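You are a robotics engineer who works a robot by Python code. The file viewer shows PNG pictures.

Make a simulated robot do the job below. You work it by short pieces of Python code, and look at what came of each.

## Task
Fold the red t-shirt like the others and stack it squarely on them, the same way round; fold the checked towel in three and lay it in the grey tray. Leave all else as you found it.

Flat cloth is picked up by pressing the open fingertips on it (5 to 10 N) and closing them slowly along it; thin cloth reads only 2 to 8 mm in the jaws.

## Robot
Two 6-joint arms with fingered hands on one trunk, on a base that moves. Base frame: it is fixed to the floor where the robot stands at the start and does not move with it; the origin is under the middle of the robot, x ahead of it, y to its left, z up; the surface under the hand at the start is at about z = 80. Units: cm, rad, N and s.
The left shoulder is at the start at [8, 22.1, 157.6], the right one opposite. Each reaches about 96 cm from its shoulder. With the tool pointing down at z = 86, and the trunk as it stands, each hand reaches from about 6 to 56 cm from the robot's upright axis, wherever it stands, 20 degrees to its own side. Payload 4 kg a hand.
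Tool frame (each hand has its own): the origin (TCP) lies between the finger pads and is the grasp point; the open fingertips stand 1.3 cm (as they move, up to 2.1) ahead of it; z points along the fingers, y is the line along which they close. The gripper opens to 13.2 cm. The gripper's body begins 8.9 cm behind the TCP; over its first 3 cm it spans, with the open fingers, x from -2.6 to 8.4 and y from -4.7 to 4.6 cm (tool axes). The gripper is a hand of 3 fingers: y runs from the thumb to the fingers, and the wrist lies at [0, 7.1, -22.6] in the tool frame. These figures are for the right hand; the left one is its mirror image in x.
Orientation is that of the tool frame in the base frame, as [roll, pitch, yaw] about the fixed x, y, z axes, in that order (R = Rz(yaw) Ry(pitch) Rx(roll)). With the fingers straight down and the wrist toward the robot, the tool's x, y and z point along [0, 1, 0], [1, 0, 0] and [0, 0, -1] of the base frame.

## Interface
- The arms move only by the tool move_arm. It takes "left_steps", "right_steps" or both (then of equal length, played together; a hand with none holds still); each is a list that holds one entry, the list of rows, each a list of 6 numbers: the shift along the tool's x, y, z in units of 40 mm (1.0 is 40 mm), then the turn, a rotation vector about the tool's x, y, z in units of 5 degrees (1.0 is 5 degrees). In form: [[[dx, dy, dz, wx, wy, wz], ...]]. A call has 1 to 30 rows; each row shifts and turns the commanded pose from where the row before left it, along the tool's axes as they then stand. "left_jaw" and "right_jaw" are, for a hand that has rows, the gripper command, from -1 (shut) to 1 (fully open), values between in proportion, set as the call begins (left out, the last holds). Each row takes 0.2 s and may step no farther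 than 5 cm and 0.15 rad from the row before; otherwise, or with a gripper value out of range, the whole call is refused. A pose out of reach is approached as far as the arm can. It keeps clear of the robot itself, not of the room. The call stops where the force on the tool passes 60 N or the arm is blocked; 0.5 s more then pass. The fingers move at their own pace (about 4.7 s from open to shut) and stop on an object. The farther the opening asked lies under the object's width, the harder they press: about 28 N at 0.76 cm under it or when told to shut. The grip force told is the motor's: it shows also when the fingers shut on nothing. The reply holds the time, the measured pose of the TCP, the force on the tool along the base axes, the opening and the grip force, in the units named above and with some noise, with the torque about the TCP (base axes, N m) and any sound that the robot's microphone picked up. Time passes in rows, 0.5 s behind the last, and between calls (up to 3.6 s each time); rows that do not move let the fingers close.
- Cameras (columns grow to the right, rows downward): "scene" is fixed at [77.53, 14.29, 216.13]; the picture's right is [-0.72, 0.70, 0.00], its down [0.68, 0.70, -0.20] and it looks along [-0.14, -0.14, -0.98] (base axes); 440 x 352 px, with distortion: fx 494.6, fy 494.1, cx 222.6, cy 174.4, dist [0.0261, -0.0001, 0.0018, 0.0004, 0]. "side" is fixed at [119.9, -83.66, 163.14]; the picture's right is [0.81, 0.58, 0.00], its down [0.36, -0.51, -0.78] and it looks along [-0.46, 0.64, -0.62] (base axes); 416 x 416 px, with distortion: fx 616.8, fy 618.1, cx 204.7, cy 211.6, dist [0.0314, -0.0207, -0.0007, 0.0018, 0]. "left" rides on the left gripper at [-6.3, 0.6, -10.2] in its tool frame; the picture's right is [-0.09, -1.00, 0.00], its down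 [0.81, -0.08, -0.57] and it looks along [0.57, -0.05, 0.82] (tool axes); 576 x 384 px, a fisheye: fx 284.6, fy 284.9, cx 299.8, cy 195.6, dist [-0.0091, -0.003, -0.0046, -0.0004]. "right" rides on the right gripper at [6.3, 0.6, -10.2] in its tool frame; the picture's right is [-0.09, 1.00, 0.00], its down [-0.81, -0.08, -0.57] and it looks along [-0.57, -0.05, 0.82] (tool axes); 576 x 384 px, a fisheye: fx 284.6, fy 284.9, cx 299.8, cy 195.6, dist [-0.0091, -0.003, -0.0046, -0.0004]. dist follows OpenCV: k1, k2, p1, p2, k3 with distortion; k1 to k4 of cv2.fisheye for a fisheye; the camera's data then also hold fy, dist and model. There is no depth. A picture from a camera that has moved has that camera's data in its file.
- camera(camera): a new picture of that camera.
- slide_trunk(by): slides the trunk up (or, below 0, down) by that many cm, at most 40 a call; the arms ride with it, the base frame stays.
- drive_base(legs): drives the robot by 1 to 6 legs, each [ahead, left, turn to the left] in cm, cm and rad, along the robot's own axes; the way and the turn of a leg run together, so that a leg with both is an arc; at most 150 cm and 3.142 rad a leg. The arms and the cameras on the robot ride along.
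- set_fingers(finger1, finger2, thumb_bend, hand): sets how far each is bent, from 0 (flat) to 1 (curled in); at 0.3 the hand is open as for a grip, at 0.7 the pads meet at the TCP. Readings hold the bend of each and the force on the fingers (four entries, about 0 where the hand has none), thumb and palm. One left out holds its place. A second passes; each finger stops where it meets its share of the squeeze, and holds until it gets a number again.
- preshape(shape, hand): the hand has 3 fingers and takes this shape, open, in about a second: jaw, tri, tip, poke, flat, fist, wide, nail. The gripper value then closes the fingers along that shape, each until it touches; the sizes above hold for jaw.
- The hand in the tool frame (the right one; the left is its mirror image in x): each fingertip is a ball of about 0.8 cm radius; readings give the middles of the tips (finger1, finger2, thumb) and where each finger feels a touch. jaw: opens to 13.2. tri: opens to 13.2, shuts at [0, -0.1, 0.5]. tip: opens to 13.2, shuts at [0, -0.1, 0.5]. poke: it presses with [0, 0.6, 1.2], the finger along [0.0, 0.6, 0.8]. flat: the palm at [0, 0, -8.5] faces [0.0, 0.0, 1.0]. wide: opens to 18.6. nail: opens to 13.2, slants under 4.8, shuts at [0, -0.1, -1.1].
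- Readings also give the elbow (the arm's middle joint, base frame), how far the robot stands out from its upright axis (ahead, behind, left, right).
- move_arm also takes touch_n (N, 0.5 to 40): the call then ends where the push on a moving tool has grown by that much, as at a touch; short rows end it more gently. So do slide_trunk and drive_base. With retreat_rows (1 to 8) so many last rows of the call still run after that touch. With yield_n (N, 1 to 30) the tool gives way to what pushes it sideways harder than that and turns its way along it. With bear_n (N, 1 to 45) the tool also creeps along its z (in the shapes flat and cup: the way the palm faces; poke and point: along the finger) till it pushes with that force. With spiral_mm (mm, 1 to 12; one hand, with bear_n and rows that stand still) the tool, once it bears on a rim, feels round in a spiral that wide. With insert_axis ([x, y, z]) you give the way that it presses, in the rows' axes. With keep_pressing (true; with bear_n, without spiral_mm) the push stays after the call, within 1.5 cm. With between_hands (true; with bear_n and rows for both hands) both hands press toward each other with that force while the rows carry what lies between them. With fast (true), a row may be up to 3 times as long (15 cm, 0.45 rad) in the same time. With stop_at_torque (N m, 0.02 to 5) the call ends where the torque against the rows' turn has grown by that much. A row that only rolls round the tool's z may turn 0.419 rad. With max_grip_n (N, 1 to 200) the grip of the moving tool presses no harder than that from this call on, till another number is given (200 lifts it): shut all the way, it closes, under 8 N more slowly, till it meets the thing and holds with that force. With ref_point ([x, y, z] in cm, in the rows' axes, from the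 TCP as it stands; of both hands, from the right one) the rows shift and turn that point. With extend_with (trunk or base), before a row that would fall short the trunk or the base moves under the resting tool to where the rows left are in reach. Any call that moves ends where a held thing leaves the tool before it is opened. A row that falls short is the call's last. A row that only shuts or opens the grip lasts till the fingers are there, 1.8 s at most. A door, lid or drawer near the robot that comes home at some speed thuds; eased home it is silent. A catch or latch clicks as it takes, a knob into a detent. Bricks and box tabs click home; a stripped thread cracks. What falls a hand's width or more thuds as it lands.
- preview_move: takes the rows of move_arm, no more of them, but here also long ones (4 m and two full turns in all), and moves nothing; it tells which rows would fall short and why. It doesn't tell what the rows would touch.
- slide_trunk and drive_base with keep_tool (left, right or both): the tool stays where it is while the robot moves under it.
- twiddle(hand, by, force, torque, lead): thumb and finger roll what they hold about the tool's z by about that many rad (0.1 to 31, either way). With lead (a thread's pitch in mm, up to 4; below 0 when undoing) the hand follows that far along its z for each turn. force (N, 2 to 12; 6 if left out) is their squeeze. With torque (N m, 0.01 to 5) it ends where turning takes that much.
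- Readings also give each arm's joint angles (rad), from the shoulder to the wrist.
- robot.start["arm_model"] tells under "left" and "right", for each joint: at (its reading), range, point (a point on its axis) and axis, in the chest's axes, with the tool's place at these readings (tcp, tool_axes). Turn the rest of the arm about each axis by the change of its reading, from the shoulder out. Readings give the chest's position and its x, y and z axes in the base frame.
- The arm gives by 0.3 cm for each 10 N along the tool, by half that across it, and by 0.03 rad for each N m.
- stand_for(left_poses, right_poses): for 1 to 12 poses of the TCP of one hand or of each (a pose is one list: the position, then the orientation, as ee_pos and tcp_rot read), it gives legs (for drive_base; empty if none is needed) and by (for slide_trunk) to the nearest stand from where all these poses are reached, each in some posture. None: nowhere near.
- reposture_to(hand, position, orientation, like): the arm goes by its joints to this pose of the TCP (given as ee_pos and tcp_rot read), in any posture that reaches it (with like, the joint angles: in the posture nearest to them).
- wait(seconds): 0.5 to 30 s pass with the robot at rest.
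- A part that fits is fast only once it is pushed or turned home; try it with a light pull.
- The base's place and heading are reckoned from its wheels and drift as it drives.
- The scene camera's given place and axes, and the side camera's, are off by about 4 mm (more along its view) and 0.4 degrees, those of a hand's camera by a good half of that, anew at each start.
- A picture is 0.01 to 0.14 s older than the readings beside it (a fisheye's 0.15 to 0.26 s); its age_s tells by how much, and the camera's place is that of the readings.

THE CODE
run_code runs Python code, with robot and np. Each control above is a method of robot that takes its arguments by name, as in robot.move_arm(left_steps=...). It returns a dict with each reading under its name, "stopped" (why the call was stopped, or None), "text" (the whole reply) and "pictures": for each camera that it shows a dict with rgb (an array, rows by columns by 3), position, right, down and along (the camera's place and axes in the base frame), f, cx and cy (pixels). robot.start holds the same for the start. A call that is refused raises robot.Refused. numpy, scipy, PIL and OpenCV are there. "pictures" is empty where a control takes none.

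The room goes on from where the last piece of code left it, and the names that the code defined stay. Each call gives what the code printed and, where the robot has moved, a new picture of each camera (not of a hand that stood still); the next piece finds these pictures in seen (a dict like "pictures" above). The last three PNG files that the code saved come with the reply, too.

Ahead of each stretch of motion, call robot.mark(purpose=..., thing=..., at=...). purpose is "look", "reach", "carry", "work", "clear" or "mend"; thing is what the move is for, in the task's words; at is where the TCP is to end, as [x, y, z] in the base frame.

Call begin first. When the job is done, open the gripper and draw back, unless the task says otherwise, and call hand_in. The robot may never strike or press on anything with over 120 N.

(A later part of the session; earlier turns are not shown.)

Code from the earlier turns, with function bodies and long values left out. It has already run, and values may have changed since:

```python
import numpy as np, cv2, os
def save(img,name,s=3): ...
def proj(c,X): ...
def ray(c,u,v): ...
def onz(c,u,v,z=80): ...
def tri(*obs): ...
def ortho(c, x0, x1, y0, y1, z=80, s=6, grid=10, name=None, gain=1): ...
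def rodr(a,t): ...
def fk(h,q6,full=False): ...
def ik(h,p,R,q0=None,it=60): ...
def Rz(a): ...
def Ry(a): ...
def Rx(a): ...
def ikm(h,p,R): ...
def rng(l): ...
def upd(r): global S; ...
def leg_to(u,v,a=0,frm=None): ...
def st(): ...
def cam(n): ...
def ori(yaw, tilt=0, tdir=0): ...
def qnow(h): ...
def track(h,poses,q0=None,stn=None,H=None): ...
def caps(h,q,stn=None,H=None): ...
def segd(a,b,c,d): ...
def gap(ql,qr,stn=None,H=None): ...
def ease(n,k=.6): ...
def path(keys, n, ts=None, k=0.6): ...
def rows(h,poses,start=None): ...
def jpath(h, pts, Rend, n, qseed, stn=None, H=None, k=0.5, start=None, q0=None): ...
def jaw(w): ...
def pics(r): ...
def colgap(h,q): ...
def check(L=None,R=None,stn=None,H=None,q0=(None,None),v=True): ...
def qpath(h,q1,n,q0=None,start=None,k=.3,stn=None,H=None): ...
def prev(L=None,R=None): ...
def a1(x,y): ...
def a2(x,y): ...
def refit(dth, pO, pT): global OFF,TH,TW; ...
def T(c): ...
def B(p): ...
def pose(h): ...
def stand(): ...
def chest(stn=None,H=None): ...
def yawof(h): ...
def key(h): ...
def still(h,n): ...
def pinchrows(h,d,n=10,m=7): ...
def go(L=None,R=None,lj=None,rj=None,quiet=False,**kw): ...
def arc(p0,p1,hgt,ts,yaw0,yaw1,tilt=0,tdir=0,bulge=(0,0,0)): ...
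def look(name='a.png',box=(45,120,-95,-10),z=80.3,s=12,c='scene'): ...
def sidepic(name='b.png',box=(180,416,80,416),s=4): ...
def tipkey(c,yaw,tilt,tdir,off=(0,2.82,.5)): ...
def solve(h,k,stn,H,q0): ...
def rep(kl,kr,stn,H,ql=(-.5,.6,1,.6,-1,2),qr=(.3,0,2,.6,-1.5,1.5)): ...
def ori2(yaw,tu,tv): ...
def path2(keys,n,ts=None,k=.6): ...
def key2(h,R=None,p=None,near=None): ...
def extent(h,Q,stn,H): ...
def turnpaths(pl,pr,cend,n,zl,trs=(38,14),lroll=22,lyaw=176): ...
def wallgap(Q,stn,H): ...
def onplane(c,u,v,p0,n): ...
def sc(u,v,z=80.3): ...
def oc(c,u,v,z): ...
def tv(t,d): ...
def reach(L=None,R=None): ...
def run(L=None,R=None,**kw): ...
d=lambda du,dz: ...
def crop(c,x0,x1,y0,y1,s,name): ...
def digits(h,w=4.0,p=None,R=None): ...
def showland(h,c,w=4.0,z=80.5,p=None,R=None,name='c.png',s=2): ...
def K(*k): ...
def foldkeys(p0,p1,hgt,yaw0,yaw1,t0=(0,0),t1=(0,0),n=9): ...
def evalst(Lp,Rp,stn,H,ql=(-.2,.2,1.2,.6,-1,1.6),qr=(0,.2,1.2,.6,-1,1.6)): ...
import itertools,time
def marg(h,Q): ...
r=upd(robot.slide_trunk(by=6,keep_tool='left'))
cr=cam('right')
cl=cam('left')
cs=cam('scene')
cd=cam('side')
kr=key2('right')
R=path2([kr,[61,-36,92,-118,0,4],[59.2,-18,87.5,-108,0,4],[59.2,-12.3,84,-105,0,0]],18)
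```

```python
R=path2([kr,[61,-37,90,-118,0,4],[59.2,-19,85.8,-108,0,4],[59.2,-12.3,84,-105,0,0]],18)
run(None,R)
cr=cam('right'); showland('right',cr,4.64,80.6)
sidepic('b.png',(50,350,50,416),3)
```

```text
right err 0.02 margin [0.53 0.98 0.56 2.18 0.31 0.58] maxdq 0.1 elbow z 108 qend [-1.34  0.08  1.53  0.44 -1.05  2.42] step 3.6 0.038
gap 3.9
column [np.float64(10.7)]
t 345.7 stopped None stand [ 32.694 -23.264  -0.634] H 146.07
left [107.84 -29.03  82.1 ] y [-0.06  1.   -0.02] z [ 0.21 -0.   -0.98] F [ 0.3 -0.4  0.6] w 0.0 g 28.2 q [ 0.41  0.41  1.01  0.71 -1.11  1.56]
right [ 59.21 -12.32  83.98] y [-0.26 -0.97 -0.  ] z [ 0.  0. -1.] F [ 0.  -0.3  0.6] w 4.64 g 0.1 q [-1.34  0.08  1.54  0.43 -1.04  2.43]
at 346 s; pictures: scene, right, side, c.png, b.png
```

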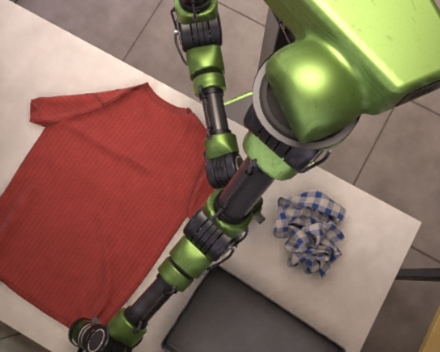

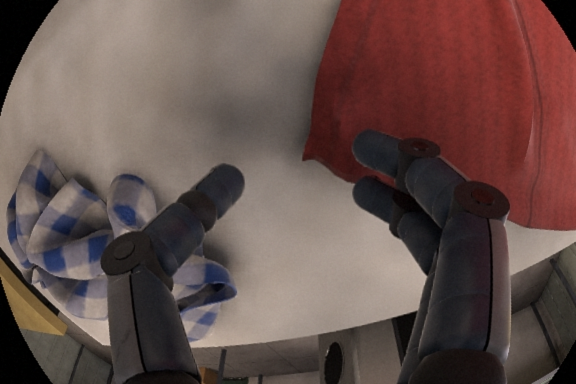

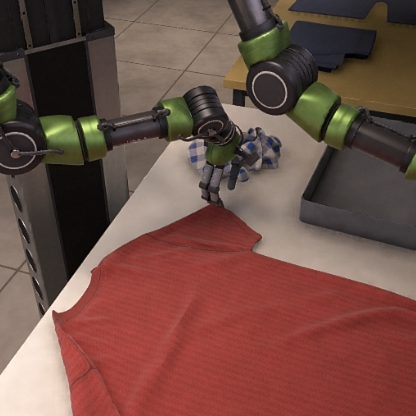

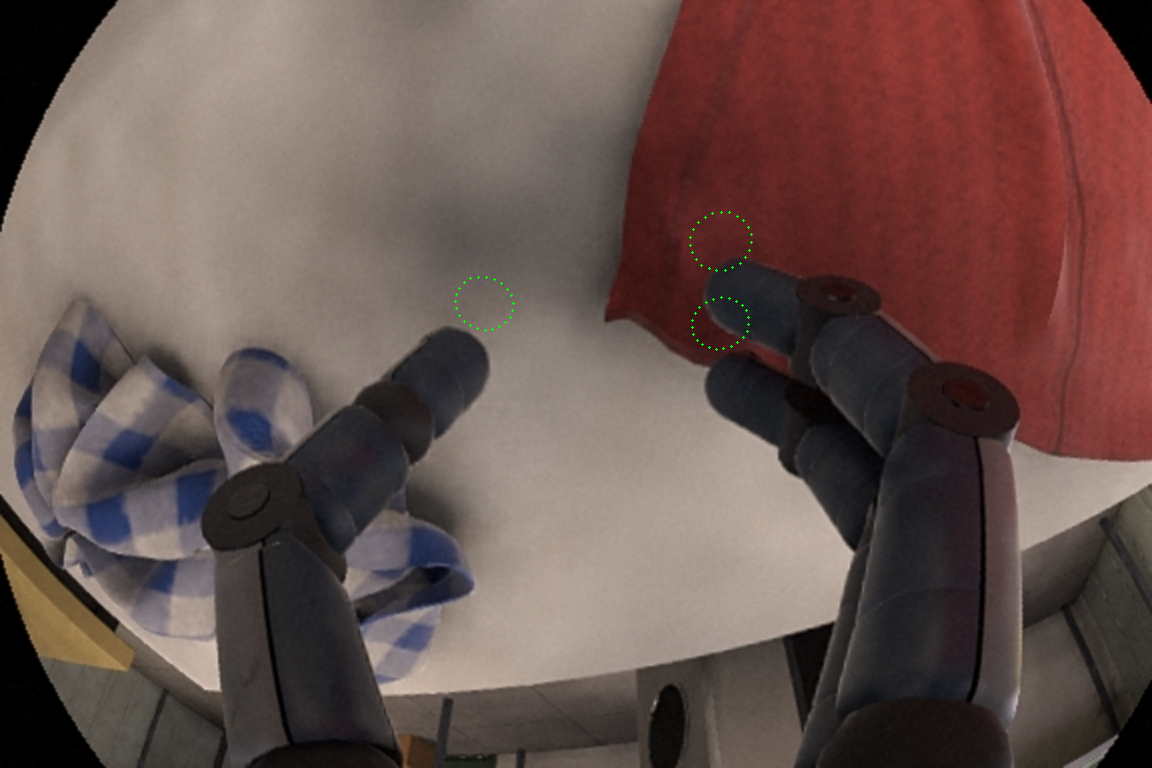

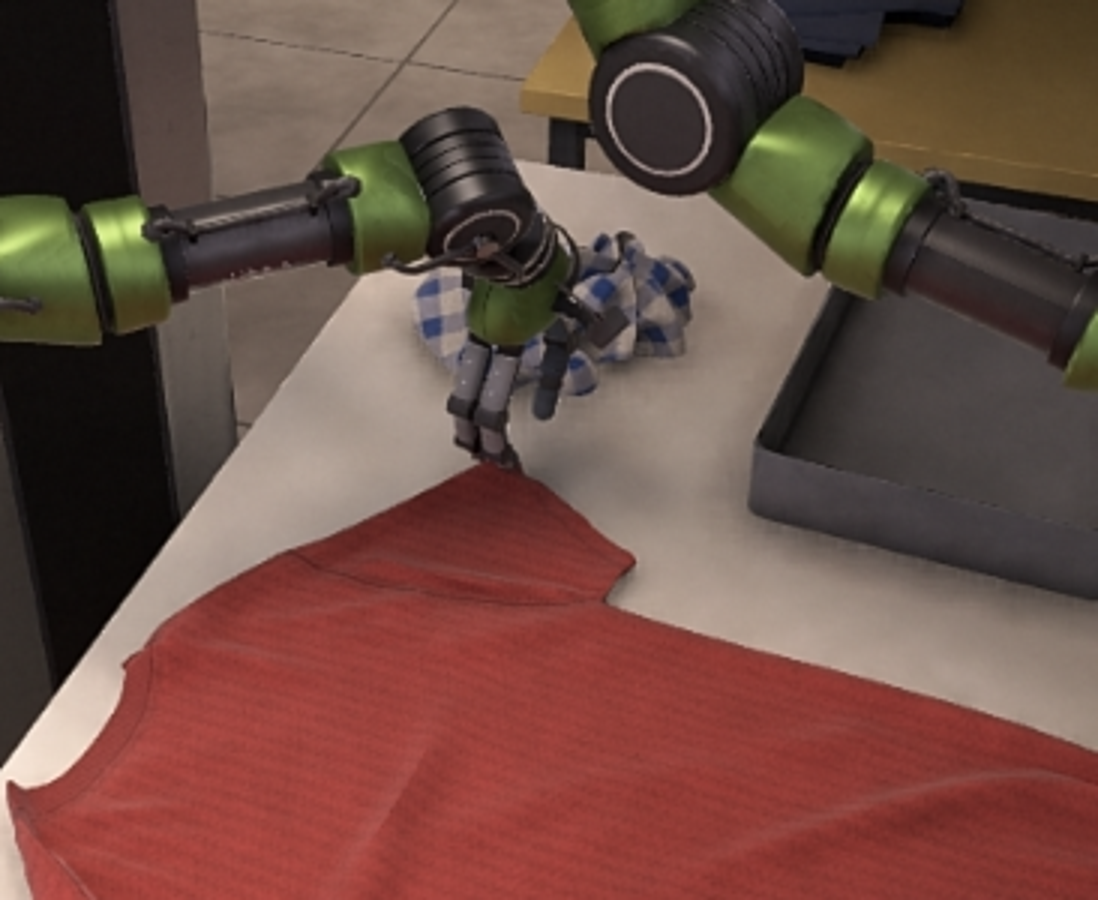

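```python
kr=key2('right')
R=path2([kr,[59.3,-11.9,82.0,-105,0,0]],3)
run(None,R,quiet=True)
go(None,still('right',3),bear_n=6,quiet=True)
print([q.round(1) for q in digits('right',4.64)])
go(None,pinchrows('right',1.9),rj=-1,bear_n=6)
def foldpath(k0,k1,hgt,n,lift=0.0,k=.55):
    k0=np.array(k0,float);k1=np.array(k1,float); out=[]
    for s in ease(n,k):
        a=np.pi*s; f=(1-np.cos(a))/2
        q=k0*(1-f)+k1*f; q[2]+=hgt*np.sin(a)
        g=s*s*(3-2*s); q[3:]=k0[3:]*(1-g)+k1[3:]*g
        out.append((q[:3],ori2(*q[3:])))
    return out
kl=key2('left'); kr=key2('right')
L=foldpath(kl,[106.6,-46.0,83.3,92,12,22],6,24); R=foldpath(kr,[55.7,-53.0,83.3,-100,0,25],13.5,24)
check(L,R); prev(L,R)
cr=cam('right'); save(cr['rgb'],'c.png',2)
```

```text
right err 0.02 margin [0.53 1.24 1.06 2.41 0.97 0.59] maxdq 0.03 elbow z 109 qend [-1.34  0.1   1.45  0.45 -0.99  2.4 ] step 0.9 0.001
gap 4.1
column [np.float64(10.6)]
[array([ 59.7, -15.3,  81.1]), array([ 57.4, -14.6,  81.1]), array([60.2, -8.8, 81.2])]
t 350.7 stopped None stand [ 32.691 -23.273  -0.634] H 146.07
left [107.82 -29.03  82.11] y [-0.06  1.   -0.02] z [ 0.21 -0.   -0.98] F [ 0.2 -0.5  0.7] w 0.0 g 27.9 q [ 0.41  0.41  1.01  0.71 -1.11  1.55]
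right [ 58.88 -13.69  81.61] y [-0.26 -0.97  0.  ] z [-0. -0. -1.] F [ 0.2 -1.3  6.4] w 0.0 g 27.8 q [-1.32  0.05  1.49  0.46 -1.    2.38]
left err 1.64 margin [1.46 1.18 0.02 2.15 0.82 0.94] maxdq 0.21 elbow z 113 qend [-0.01  0.97  0.05  0.2  -0.66  2.04] step 1.5 0.032
right err 0.85 margin [0.55 0.95 0.46 1.77 0.   0.6 ] maxdq 0.14 elbow z 108 qend [ 0.04 -0.01  1.47  1.01 -2.01  1.28] step 3.4 0.036
gap 4.4
column [np.float64(18.0), np.float64(10.1)]
['left hand would fall short: row 21, 22, 23 (row 21: the arm is stretched; short by 0.3 cm and 0.0 rad; the last pose is in reach with the trunk moved by -15.0 cm; with extend_with the robot looks for a place from which the rows are in reach)', 'right hand would fall short: row 18, 19 (row 18: joint 5 at its end (1 is at the shoulder); short by 0.8 cm and 0.017 rad; another posture of the arm reaches the last pose; with extend_with the robot looks for a place from which the rows are in reach)']
at 351 s; pictures: scene, right, side, c.png
```

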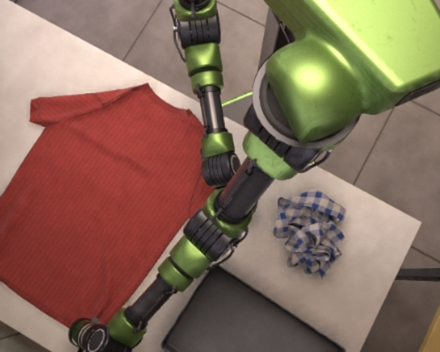

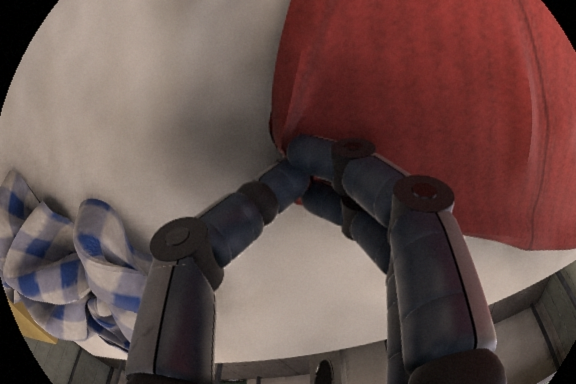

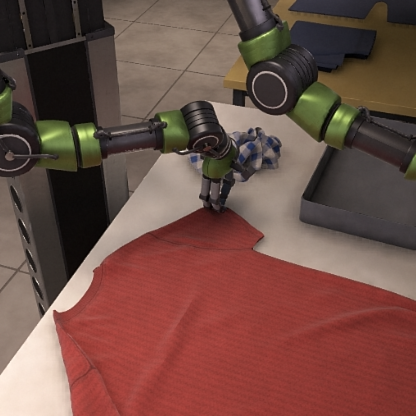

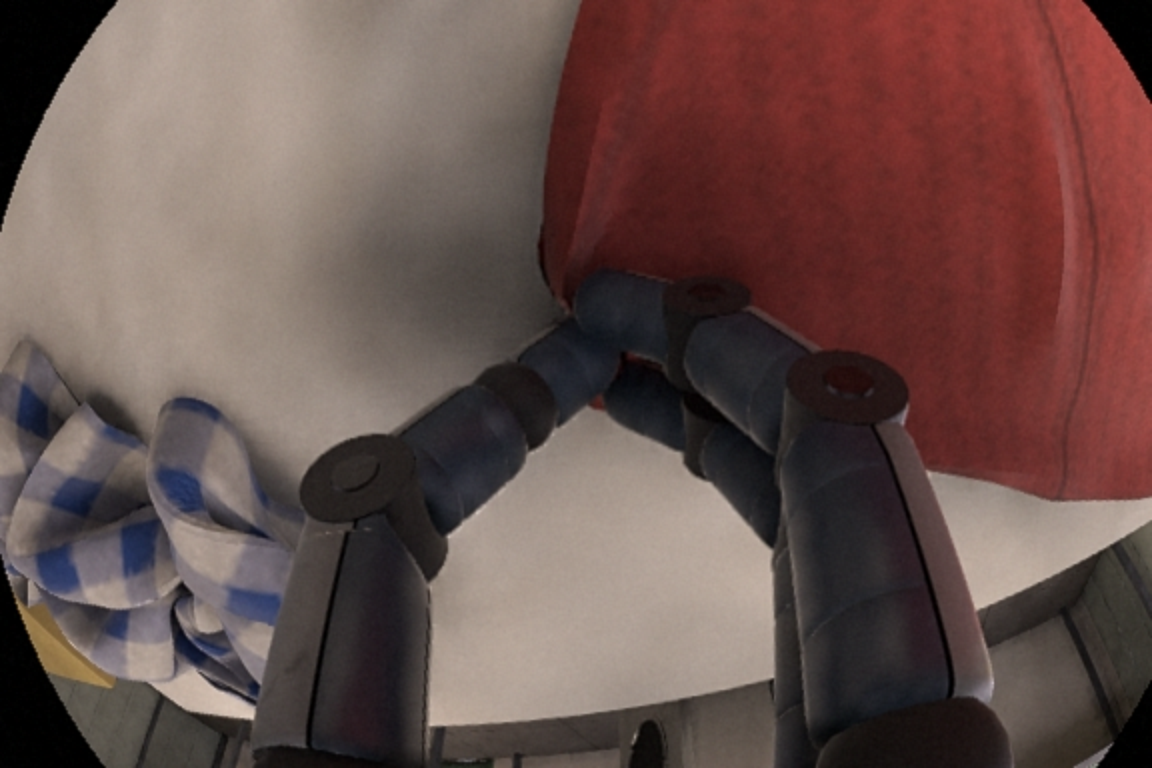

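```python
L=foldpath(kl,[106.6,-46.0,83.1,98,19,15],6,24); R=foldpath(kr,[55.7,-53.0,83.2,-114,4,21],13.5,24)
check(L,R); prev(L,R)
```

```text
left err 0.02 margin [1.46 1.49 0.56 2.15 0.85 0.87] maxdq 0.06 elbow z 113 qend [-0.01  0.67  0.59  0.19 -0.7   2.12] step 1.5 0.024
right err 0.02 margin [0.55 0.9  0.41 1.81 0.14 0.59] maxdq 0.14 elbow z 108 qend [ 0.06 -0.11  1.6   1.02 -1.82  1.42] step 3.4 0.033
gap 4.2
column [np.float64(17.8), np.float64(8.8)]
['every row is in reach']
at 351 s; pictures: scene, side
```

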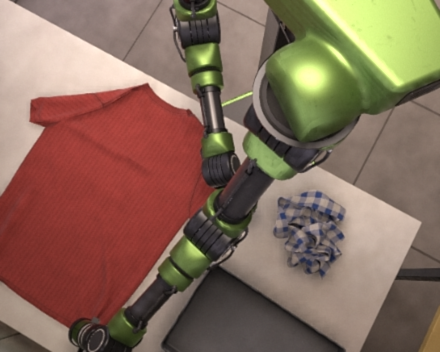

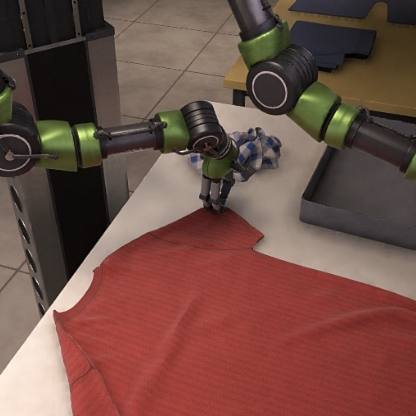

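```python
L=foldpath(kl,[106.7,-44.8,83.1,98,19,15],6,24); R=foldpath(kr,[55.8,-51.6,83.2,-114,4,21],13.5,24)
robot.mark(purpose='work',thing='red t-shirt',at=B([55.7,-53,83.2]))
run(L,R)
look('a.png',(30,120,-95,-5),80.8,11)
look('b.png',(35,110,-60,-15),81,14,c='side')
cl=cam('left'); save(cl['rgb'],'c.png',2)
```

```text
left err 0.02 margin [1.46 1.53 0.63 2.15 0.85 0.89] maxdq 0.05 elbow z 113 qend [ 0.01  0.63  0.66  0.2  -0.73  2.1 ] step 1.4 0.024
right err 0.02 margin [0.55 0.9  0.41 1.81 0.17 0.58] maxdq 0.14 elbow z 108 qend [ 0.03 -0.13  1.62  1.03 -1.79  1.44] step 3.3 0.033
gap 4.1
column [np.float64(17.8), np.float64(8.7)]
t 356.3 stopped None stand [ 32.691 -23.273  -0.634] H 146.07
left [106.63 -44.88  83.16] y [-0.18  0.96  0.2 ] z [ 0.32  0.25 -0.91] F [ 0.2 -0.5  1.7] w 0.0 g 27.8 q [ 0.01  0.59  0.74  0.19 -0.76  2.11]
right [ 55.82 -51.73  83.03] y [-0.39 -0.85 -0.35] z [ 0.07  0.35 -0.93] F [-0.   0.2  1.5] w 0.0 g 28.4 q [ 0.03 -0.14  1.63  1.02 -1.79  1.43]
at 356 s; pictures: scene, right, left, side, a.png, b.png, c.png
```

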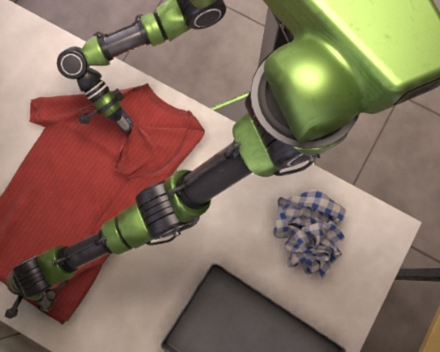

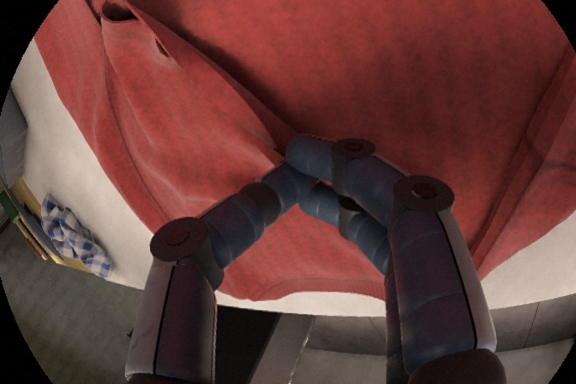

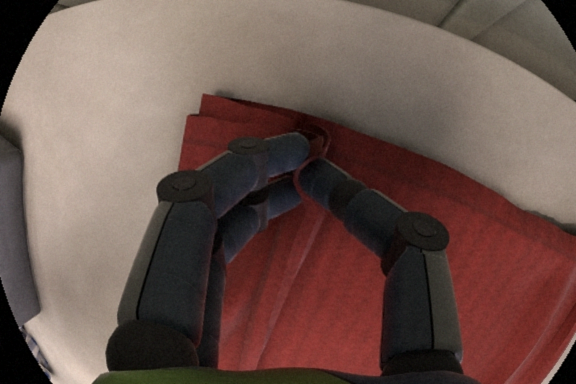

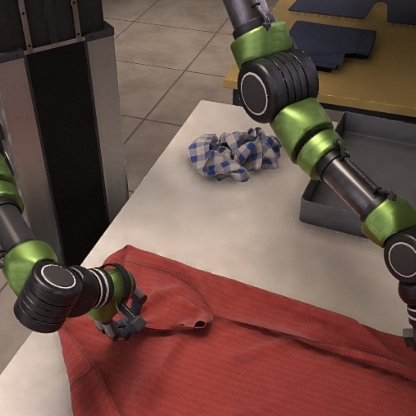

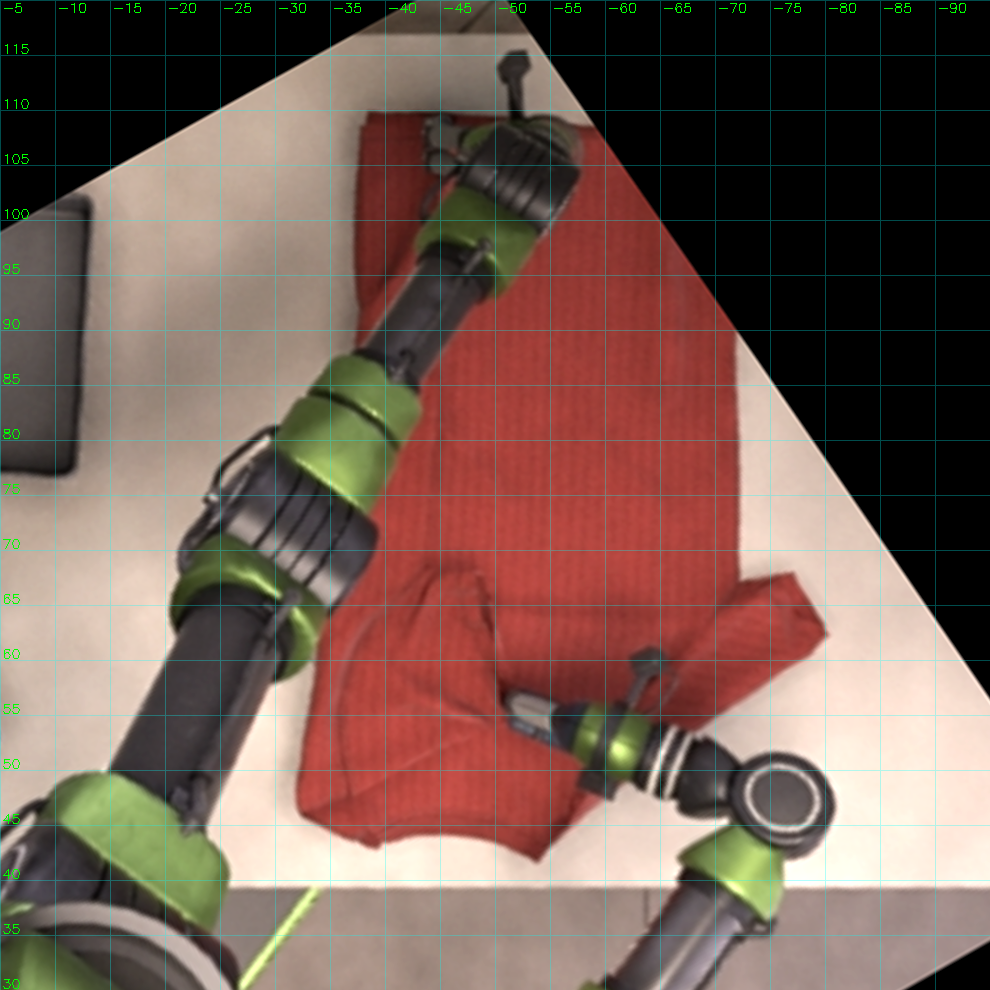

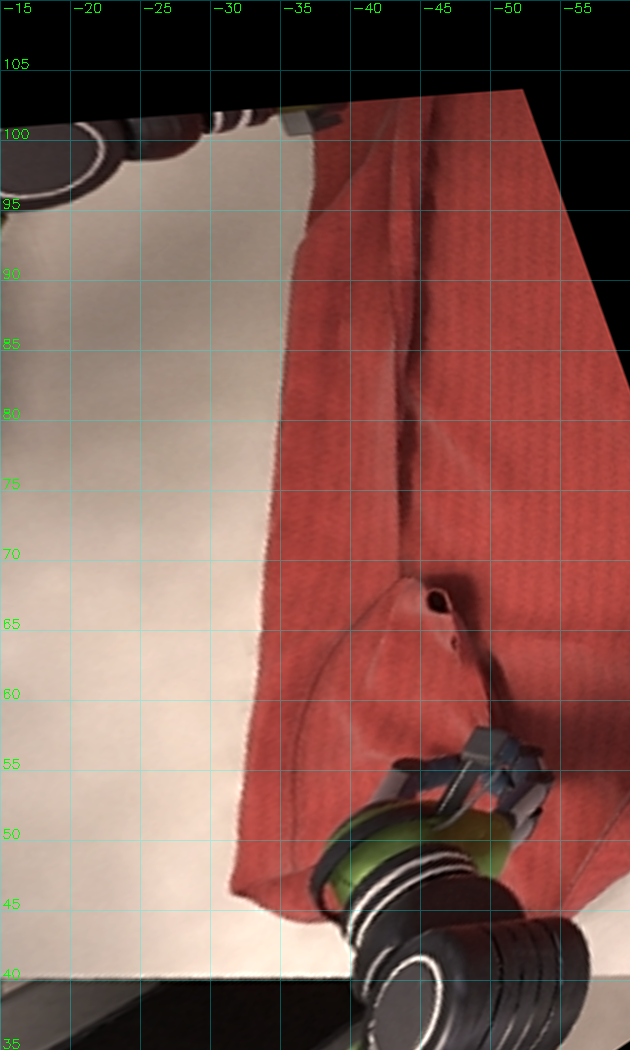

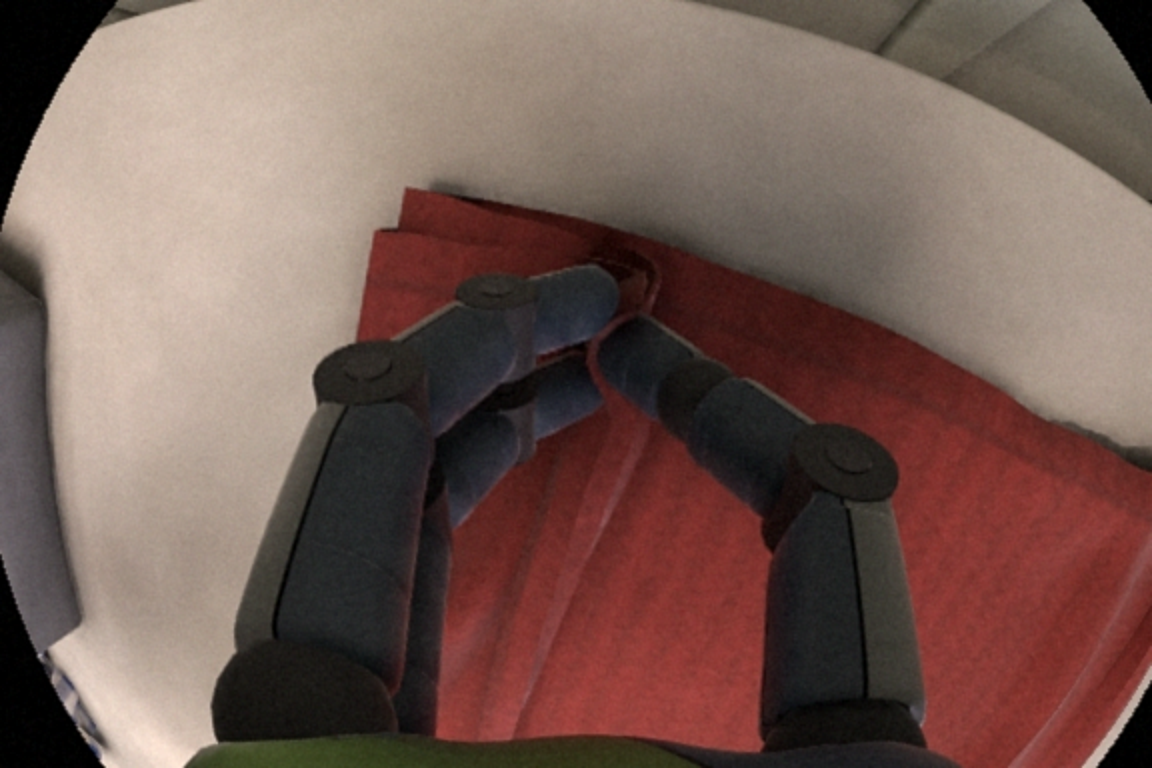

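```python
kl=key2('left'); kr=key2('right')
L=path2([kl,[107.5,-45.8,83.0,98,20,15]],4); R=path2([kr,[55.2,-54.0,83.1,-114,4,21]],4)
run(L,R,quiet=True)
look('a.png',(30,120,-95,-5),80.8,11)
kl=key2('left'); kr=key2('right')
L=path2([kl,[107.4,-46.3,83.4,98,20,15]],4)+path2([[107.4,-46.3,83.4,98,20,15],[106.5,-48,85,98,20,12],[103,-49,91,97,16,4]],9)
R=path2([kr,[55.2,-54.5,83.6,-114,4,21]],4)+path2([[55.2,-54.5,83.6,-114,4,21],[55.2,-56.5,85.2,-116,4,17],[57,-59,91,-122,3,4]],9)
robot.mark(purpose='clear',thing='red t-shirt',at=B([57,-59,91]))
run(L,R,lj=jaw(4.6),rj=jaw(4.6))
look('b.png',(30,120,-95,-5),80.8,11)
sidepic('c.png',(200,416,0,416),3)
```

```text
left err 0.0 margin [1.86 1.47 0.51 2.66 1.28 0.9 ] maxdq 0.04 elbow z 118 qend [-0.    0.69  0.55  0.2  -0.66  2.09] step 0.4 0.005
right err 0.01 margin [1.78 1.02 0.95 1.84 0.16 1.58] maxdq 0.02 elbow z 108 qend [ 0.09 -0.11  1.59  1.01 -1.85  1.4 ] step 0.7 0.003
gap 31.6
column [np.float64(19.5), np.float64(10.8)]
left err 0.02 margin [1.84 1.47 0.51 2.51 1.01 0.86] maxdq 0.1 elbow z 115 qend [-0.01  0.48  1.15  0.35 -1.    2.15] step 1.4 0.031
right err 0.01 margin [1.75 1.03 0.64 1.85 0.14 1.34] maxdq 0.05 elbow z 108 qend [ 0.03 -0.12  1.93  0.81 -1.81  1.66] step 1.3 0.048
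gap 28.9
column [np.float64(17.9), np.float64(11.2)]
t 361.1 stopped None stand [ 32.694 -23.264  -0.634] H 146.07
left [102.94 -48.95  90.95] y [-0.13  0.99  0.03] z [ 0.28  0.07 -0.96] F [ 0.5 -0.5  1.2] w 4.69 g 0.0 q [-0.02  0.46  1.19  0.34 -1.01  2.15]
right [ 57.   -59.    91.04] y [-0.52 -0.85 -0.09] z [ 0.05  0.07 -1.  ] F [-0.1  0.1 -0.3] w 4.71 g 0.1 q [ 0.04 -0.13  1.94  0.82 -1.82  1.66]
at 361 s; pictures: scene, right, left, side, a.png, b.png, c.png
```

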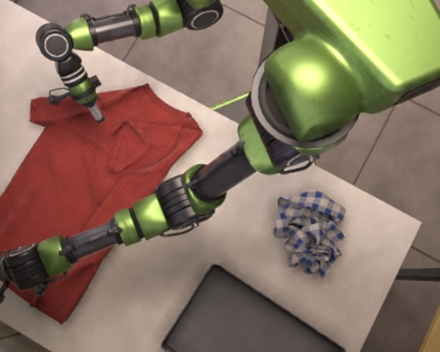

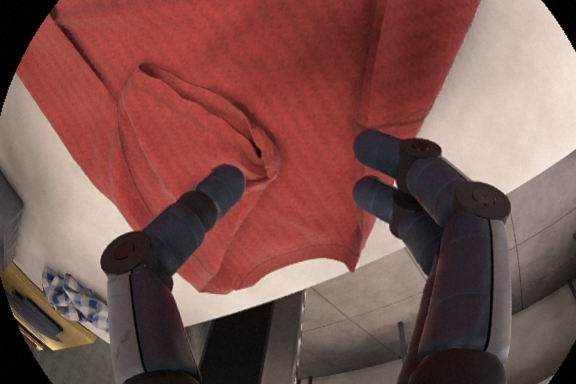

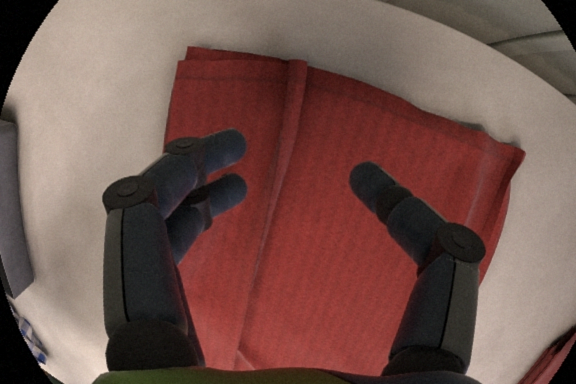

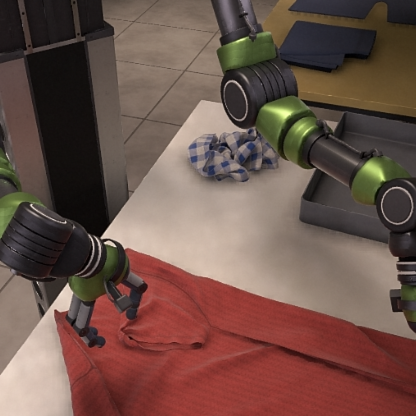

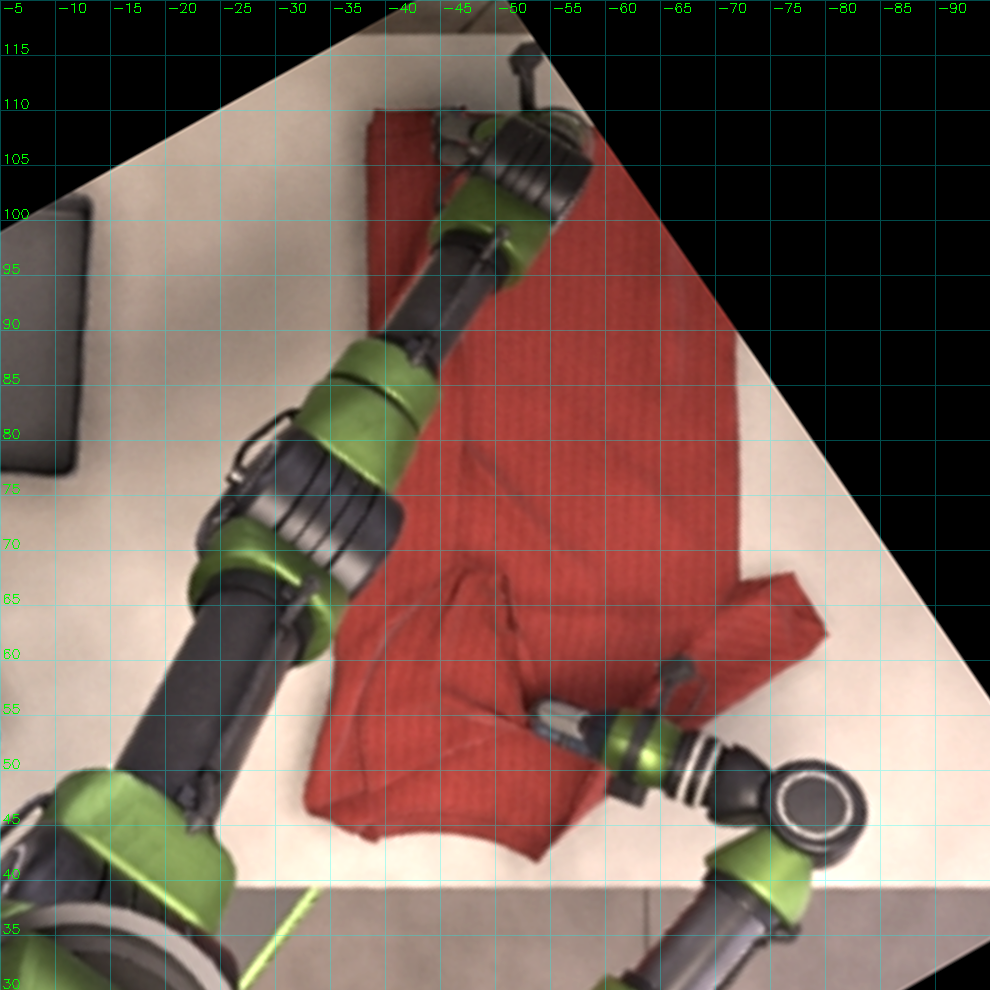

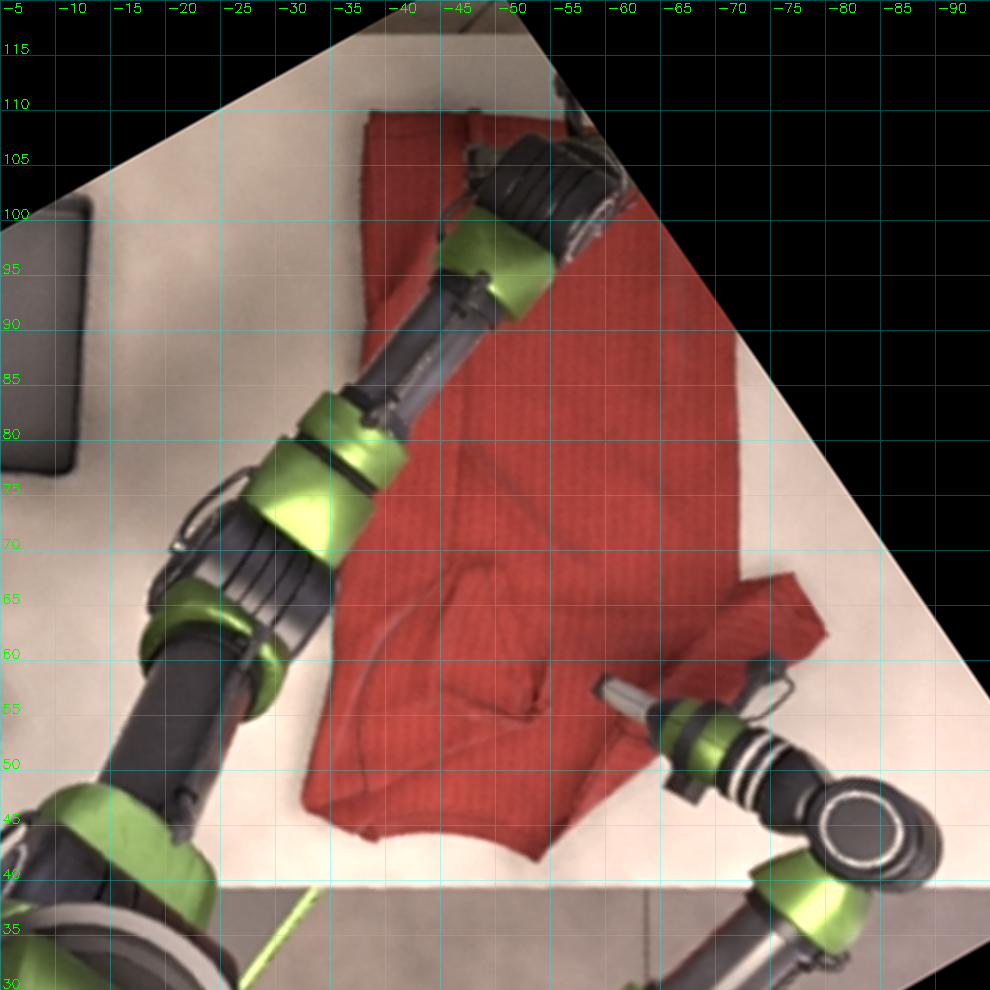

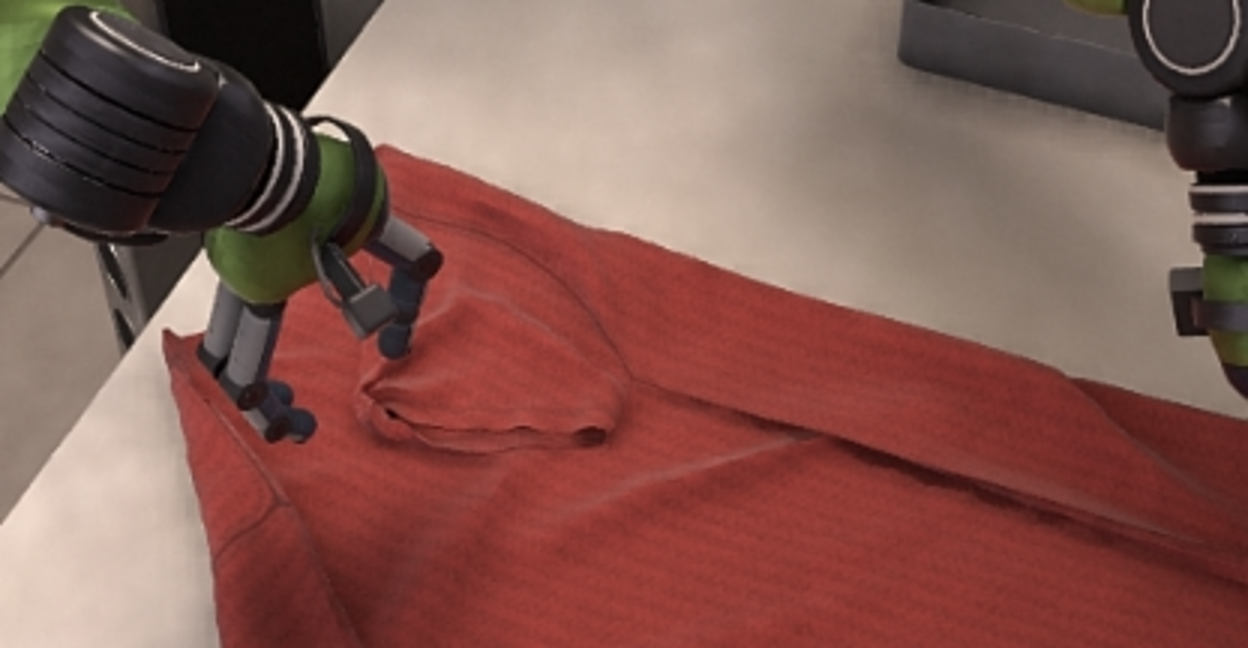

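```python
for hd,us,vs in itertools.product((-30,-36),(30,33),(-44,-48,-52)):
    stn=(us,vs,np.radians(hd)); Hh=146
    Rp=[K(65.5,-75,88,-130,0,0),K(65.5,-75,83,-130,0,0),K(61,-79,88,-110,0,0)]+foldkeys([56.5,-82.5,82],[59,-40,83],14,-100,-110,(0,0),(0,-20))
    Lp=[K(107.5,-69,82,95,12,0),K(107.5,-69,92,95,12,0),K(107.5,-75,82,95,12,0)]+foldkeys([107.3,-74.5,82],[108.5,-56,83],6,95,95,(12,0),(12,-15))
    eL,eR,g,cg,QL,QR=evalst(Lp,Rp,stn,Hh)
    print([float(x) for x in (hd,us,vs,Hh,round(eL,1),round(eR,1),round(g,1),round(cg,1),round(marg('left',QL),2),round(marg('right',QR),2))])
```

```text
[-30.0, 30.0, -44.0, 146.0, 7.0, 0.0, 5.8, 10.2, 0.0, 0.04]
[-30.0, 30.0, -48.0, 146.0, 5.0, 0.0, 12.2, 10.0, 0.0, 0.1]
[-30.0, 30.0, -52.0, 146.0, 3.2, 0.0, 11.3, 9.6, 0.0, 0.18]
[-30.0, 33.0, -44.0, 146.0, 5.0, 0.0, 4.3, 8.7, 0.0, 0.01]
[-30.0, 33.0, -48.0, 146.0, 4.2, 0.0, 13.4, 8.1, 0.0, 0.08]
[-30.0, 33.0, -52.0, 146.0, 1.1, 0.0, 0.6, 7.8, 0.21, 0.16]
[-36.0, 30.0, -44.0, 146.0, 5.0, 0.0, 13.0, 10.7, 0.0, 0.05]
[-36.0, 30.0, -48.0, 146.0, 3.6, 0.0, 12.4, 10.2, 0.0, 0.12]
[-36.0, 30.0, -52.0, 146.0, 1.5, 0.0, 0.2, 9.8, 0.27, 0.18]
[-36.0, 33.0, -44.0, 146.0, 3.8, 0.0, 3.1, 10.1, 0.0, 0.03]
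[-36.0, 33.0, -48.0, 146.0, 5.4, 0.0, 13.7, 9.9, 0.0, 0.09]
[-36.0, 33.0, -52.0, 146.0, 0.0, 0.0, -0.2, 9.4, 0.48, 0.16]
at 361 s; pictures: none, as the robot has not moved
```

```python
res=[]
for hd,us,vs,Hh,ry in itertools.product((-28,-35),(33,),(-46,-49,-52),(144,148),(-110,-130)):
    stn=(us,vs,np.radians(hd))
    Rp=[K(65.5,-75,88,-130,0,0),K(65.5,-75,83,-130,0,0),K(61,-79,88,-110,0,0)]+foldkeys([56.5,-82.5,82],[59,-40,83],13,-100,ry,(0,0),(0,-5))
    Lp=[K(107.5,-69,82,95,20,0),K(107.5,-69,92,95,20,0),K(107.5,-75,82,95,22,-5)]+foldkeys([107.3,-74.5,82],[108.5,-56,83],6,95,95,(22,-5),(15,-15))
    eL,eR,g,cg,QL,QR=evalst(Lp,Rp,stn,Hh)
    gs=[round(gap(a,b,stn,Hh)) for a,b in zip(QL,QR)]
    if eL<.3 and eR<.3: print([float(x) for x in (hd,us,vs,Hh,ry,round(g,1),round(cg,1),round(marg('left',QL),2),round(marg('right',QR),2))],gs)
ortho(cl,90,115,-80,-35,80.8,24,5,'a.png')
```

```text
[-28.0, 33.0, -49.0, 144.0, -110.0, 3.5, 7.6, 0.37, 0.05] [21, 24, 25, 32, 29, 25, 19, 12, 7, 4, 4, 5]
[-28.0, 33.0, -52.0, 144.0, -110.0, 2.1, 7.3, 0.6, 0.11] [19, 23, 23, 31, 28, 23, 17, 10, 5, 2, 2, 3]
[-35.0, 33.0, -46.0, 144.0, -110.0, 3.6, 10.0, 0.54, 0.02] [21, 24, 25, 32, 30, 25, 19, 13, 7, 4, 4, 5]
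[-35.0, 33.0, -46.0, 144.0, -130.0, 3.6, 9.7, 0.54, 0.01] [21, 24, 25, 32, 30, 25, 19, 13, 7, 4, 4, 6]
[-35.0, 33.0, -49.0, 144.0, -110.0, 2.1, 9.7, 0.71, 0.06] [20, 23, 24, 31, 28, 24, 18, 11, 5, 2, 2, 4]
[-35.0, 33.0, -49.0, 148.0, -110.0, 4.5, 9.4, 0.26, 0.15] [21, 24, 26, 32, 30, 25, 19, 12, 7, 5, 5, 7]
[-35.0, 33.0, -52.0, 144.0, -110.0, 0.8, 9.5, 0.8, 0.12] [19, 22, 22, 29, 26, 22, 16, 9, 3, 1, 1, 2]
[-35.0, 33.0, -52.0, 148.0, -110.0, 3.0, 9.3, 0.55, 0.21] [20, 22, 24, 31, 28, 23, 17, 10, 5, 3, 3, 6]
at 361 s; pictures: a.png
```

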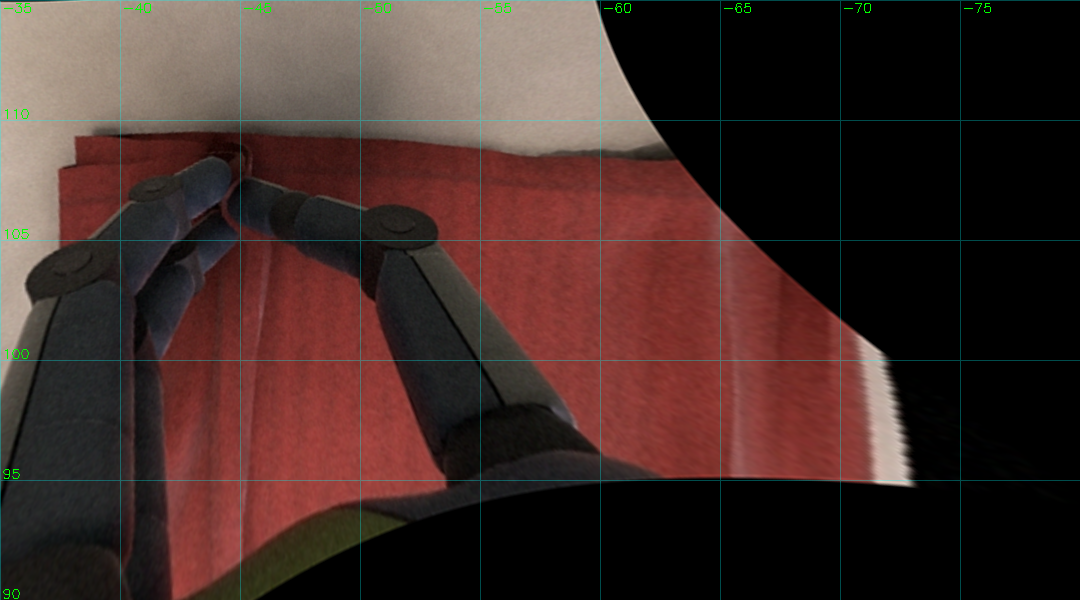

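```python
robot.mark(purpose='reach',thing='red t-shirt',at=B([107,-69,82]))
r=upd(robot.drive_base(legs=[leg_to(33,-49,np.radians(-35))])); print(r['stopped']); st()
cr=cam('right'); cl=cam('left')
save(cr['rgb'],'b.png',2); save(cl['rgb'],'c.png',2)
look('a.png',(30,120,-95,-5),80.8,11)
```

```text
None
t 363.8 stopped None stand [ 33.686 -49.438  -0.617] H 146.07
left [104.09 -73.56  90.95] y [-0.15  0.99  0.03] z [ 0.28  0.07 -0.96] F [ 0.1 -0.8  0.8] w 4.69 g 0.1 q [-0.02  0.46  1.19  0.34 -1.01  2.15]
right [ 58.3  -84.44  91.08] y [-0.5  -0.86 -0.09] z [ 0.05  0.07 -1.  ] F [ 0.6 -0.5 -0.2] w 4.69 g 0.1 q [ 0.03 -0.13  1.94  0.81 -1.82  1.66]
at 364 s; pictures: scene, right, left, side, b.png, c.png, a.png
```

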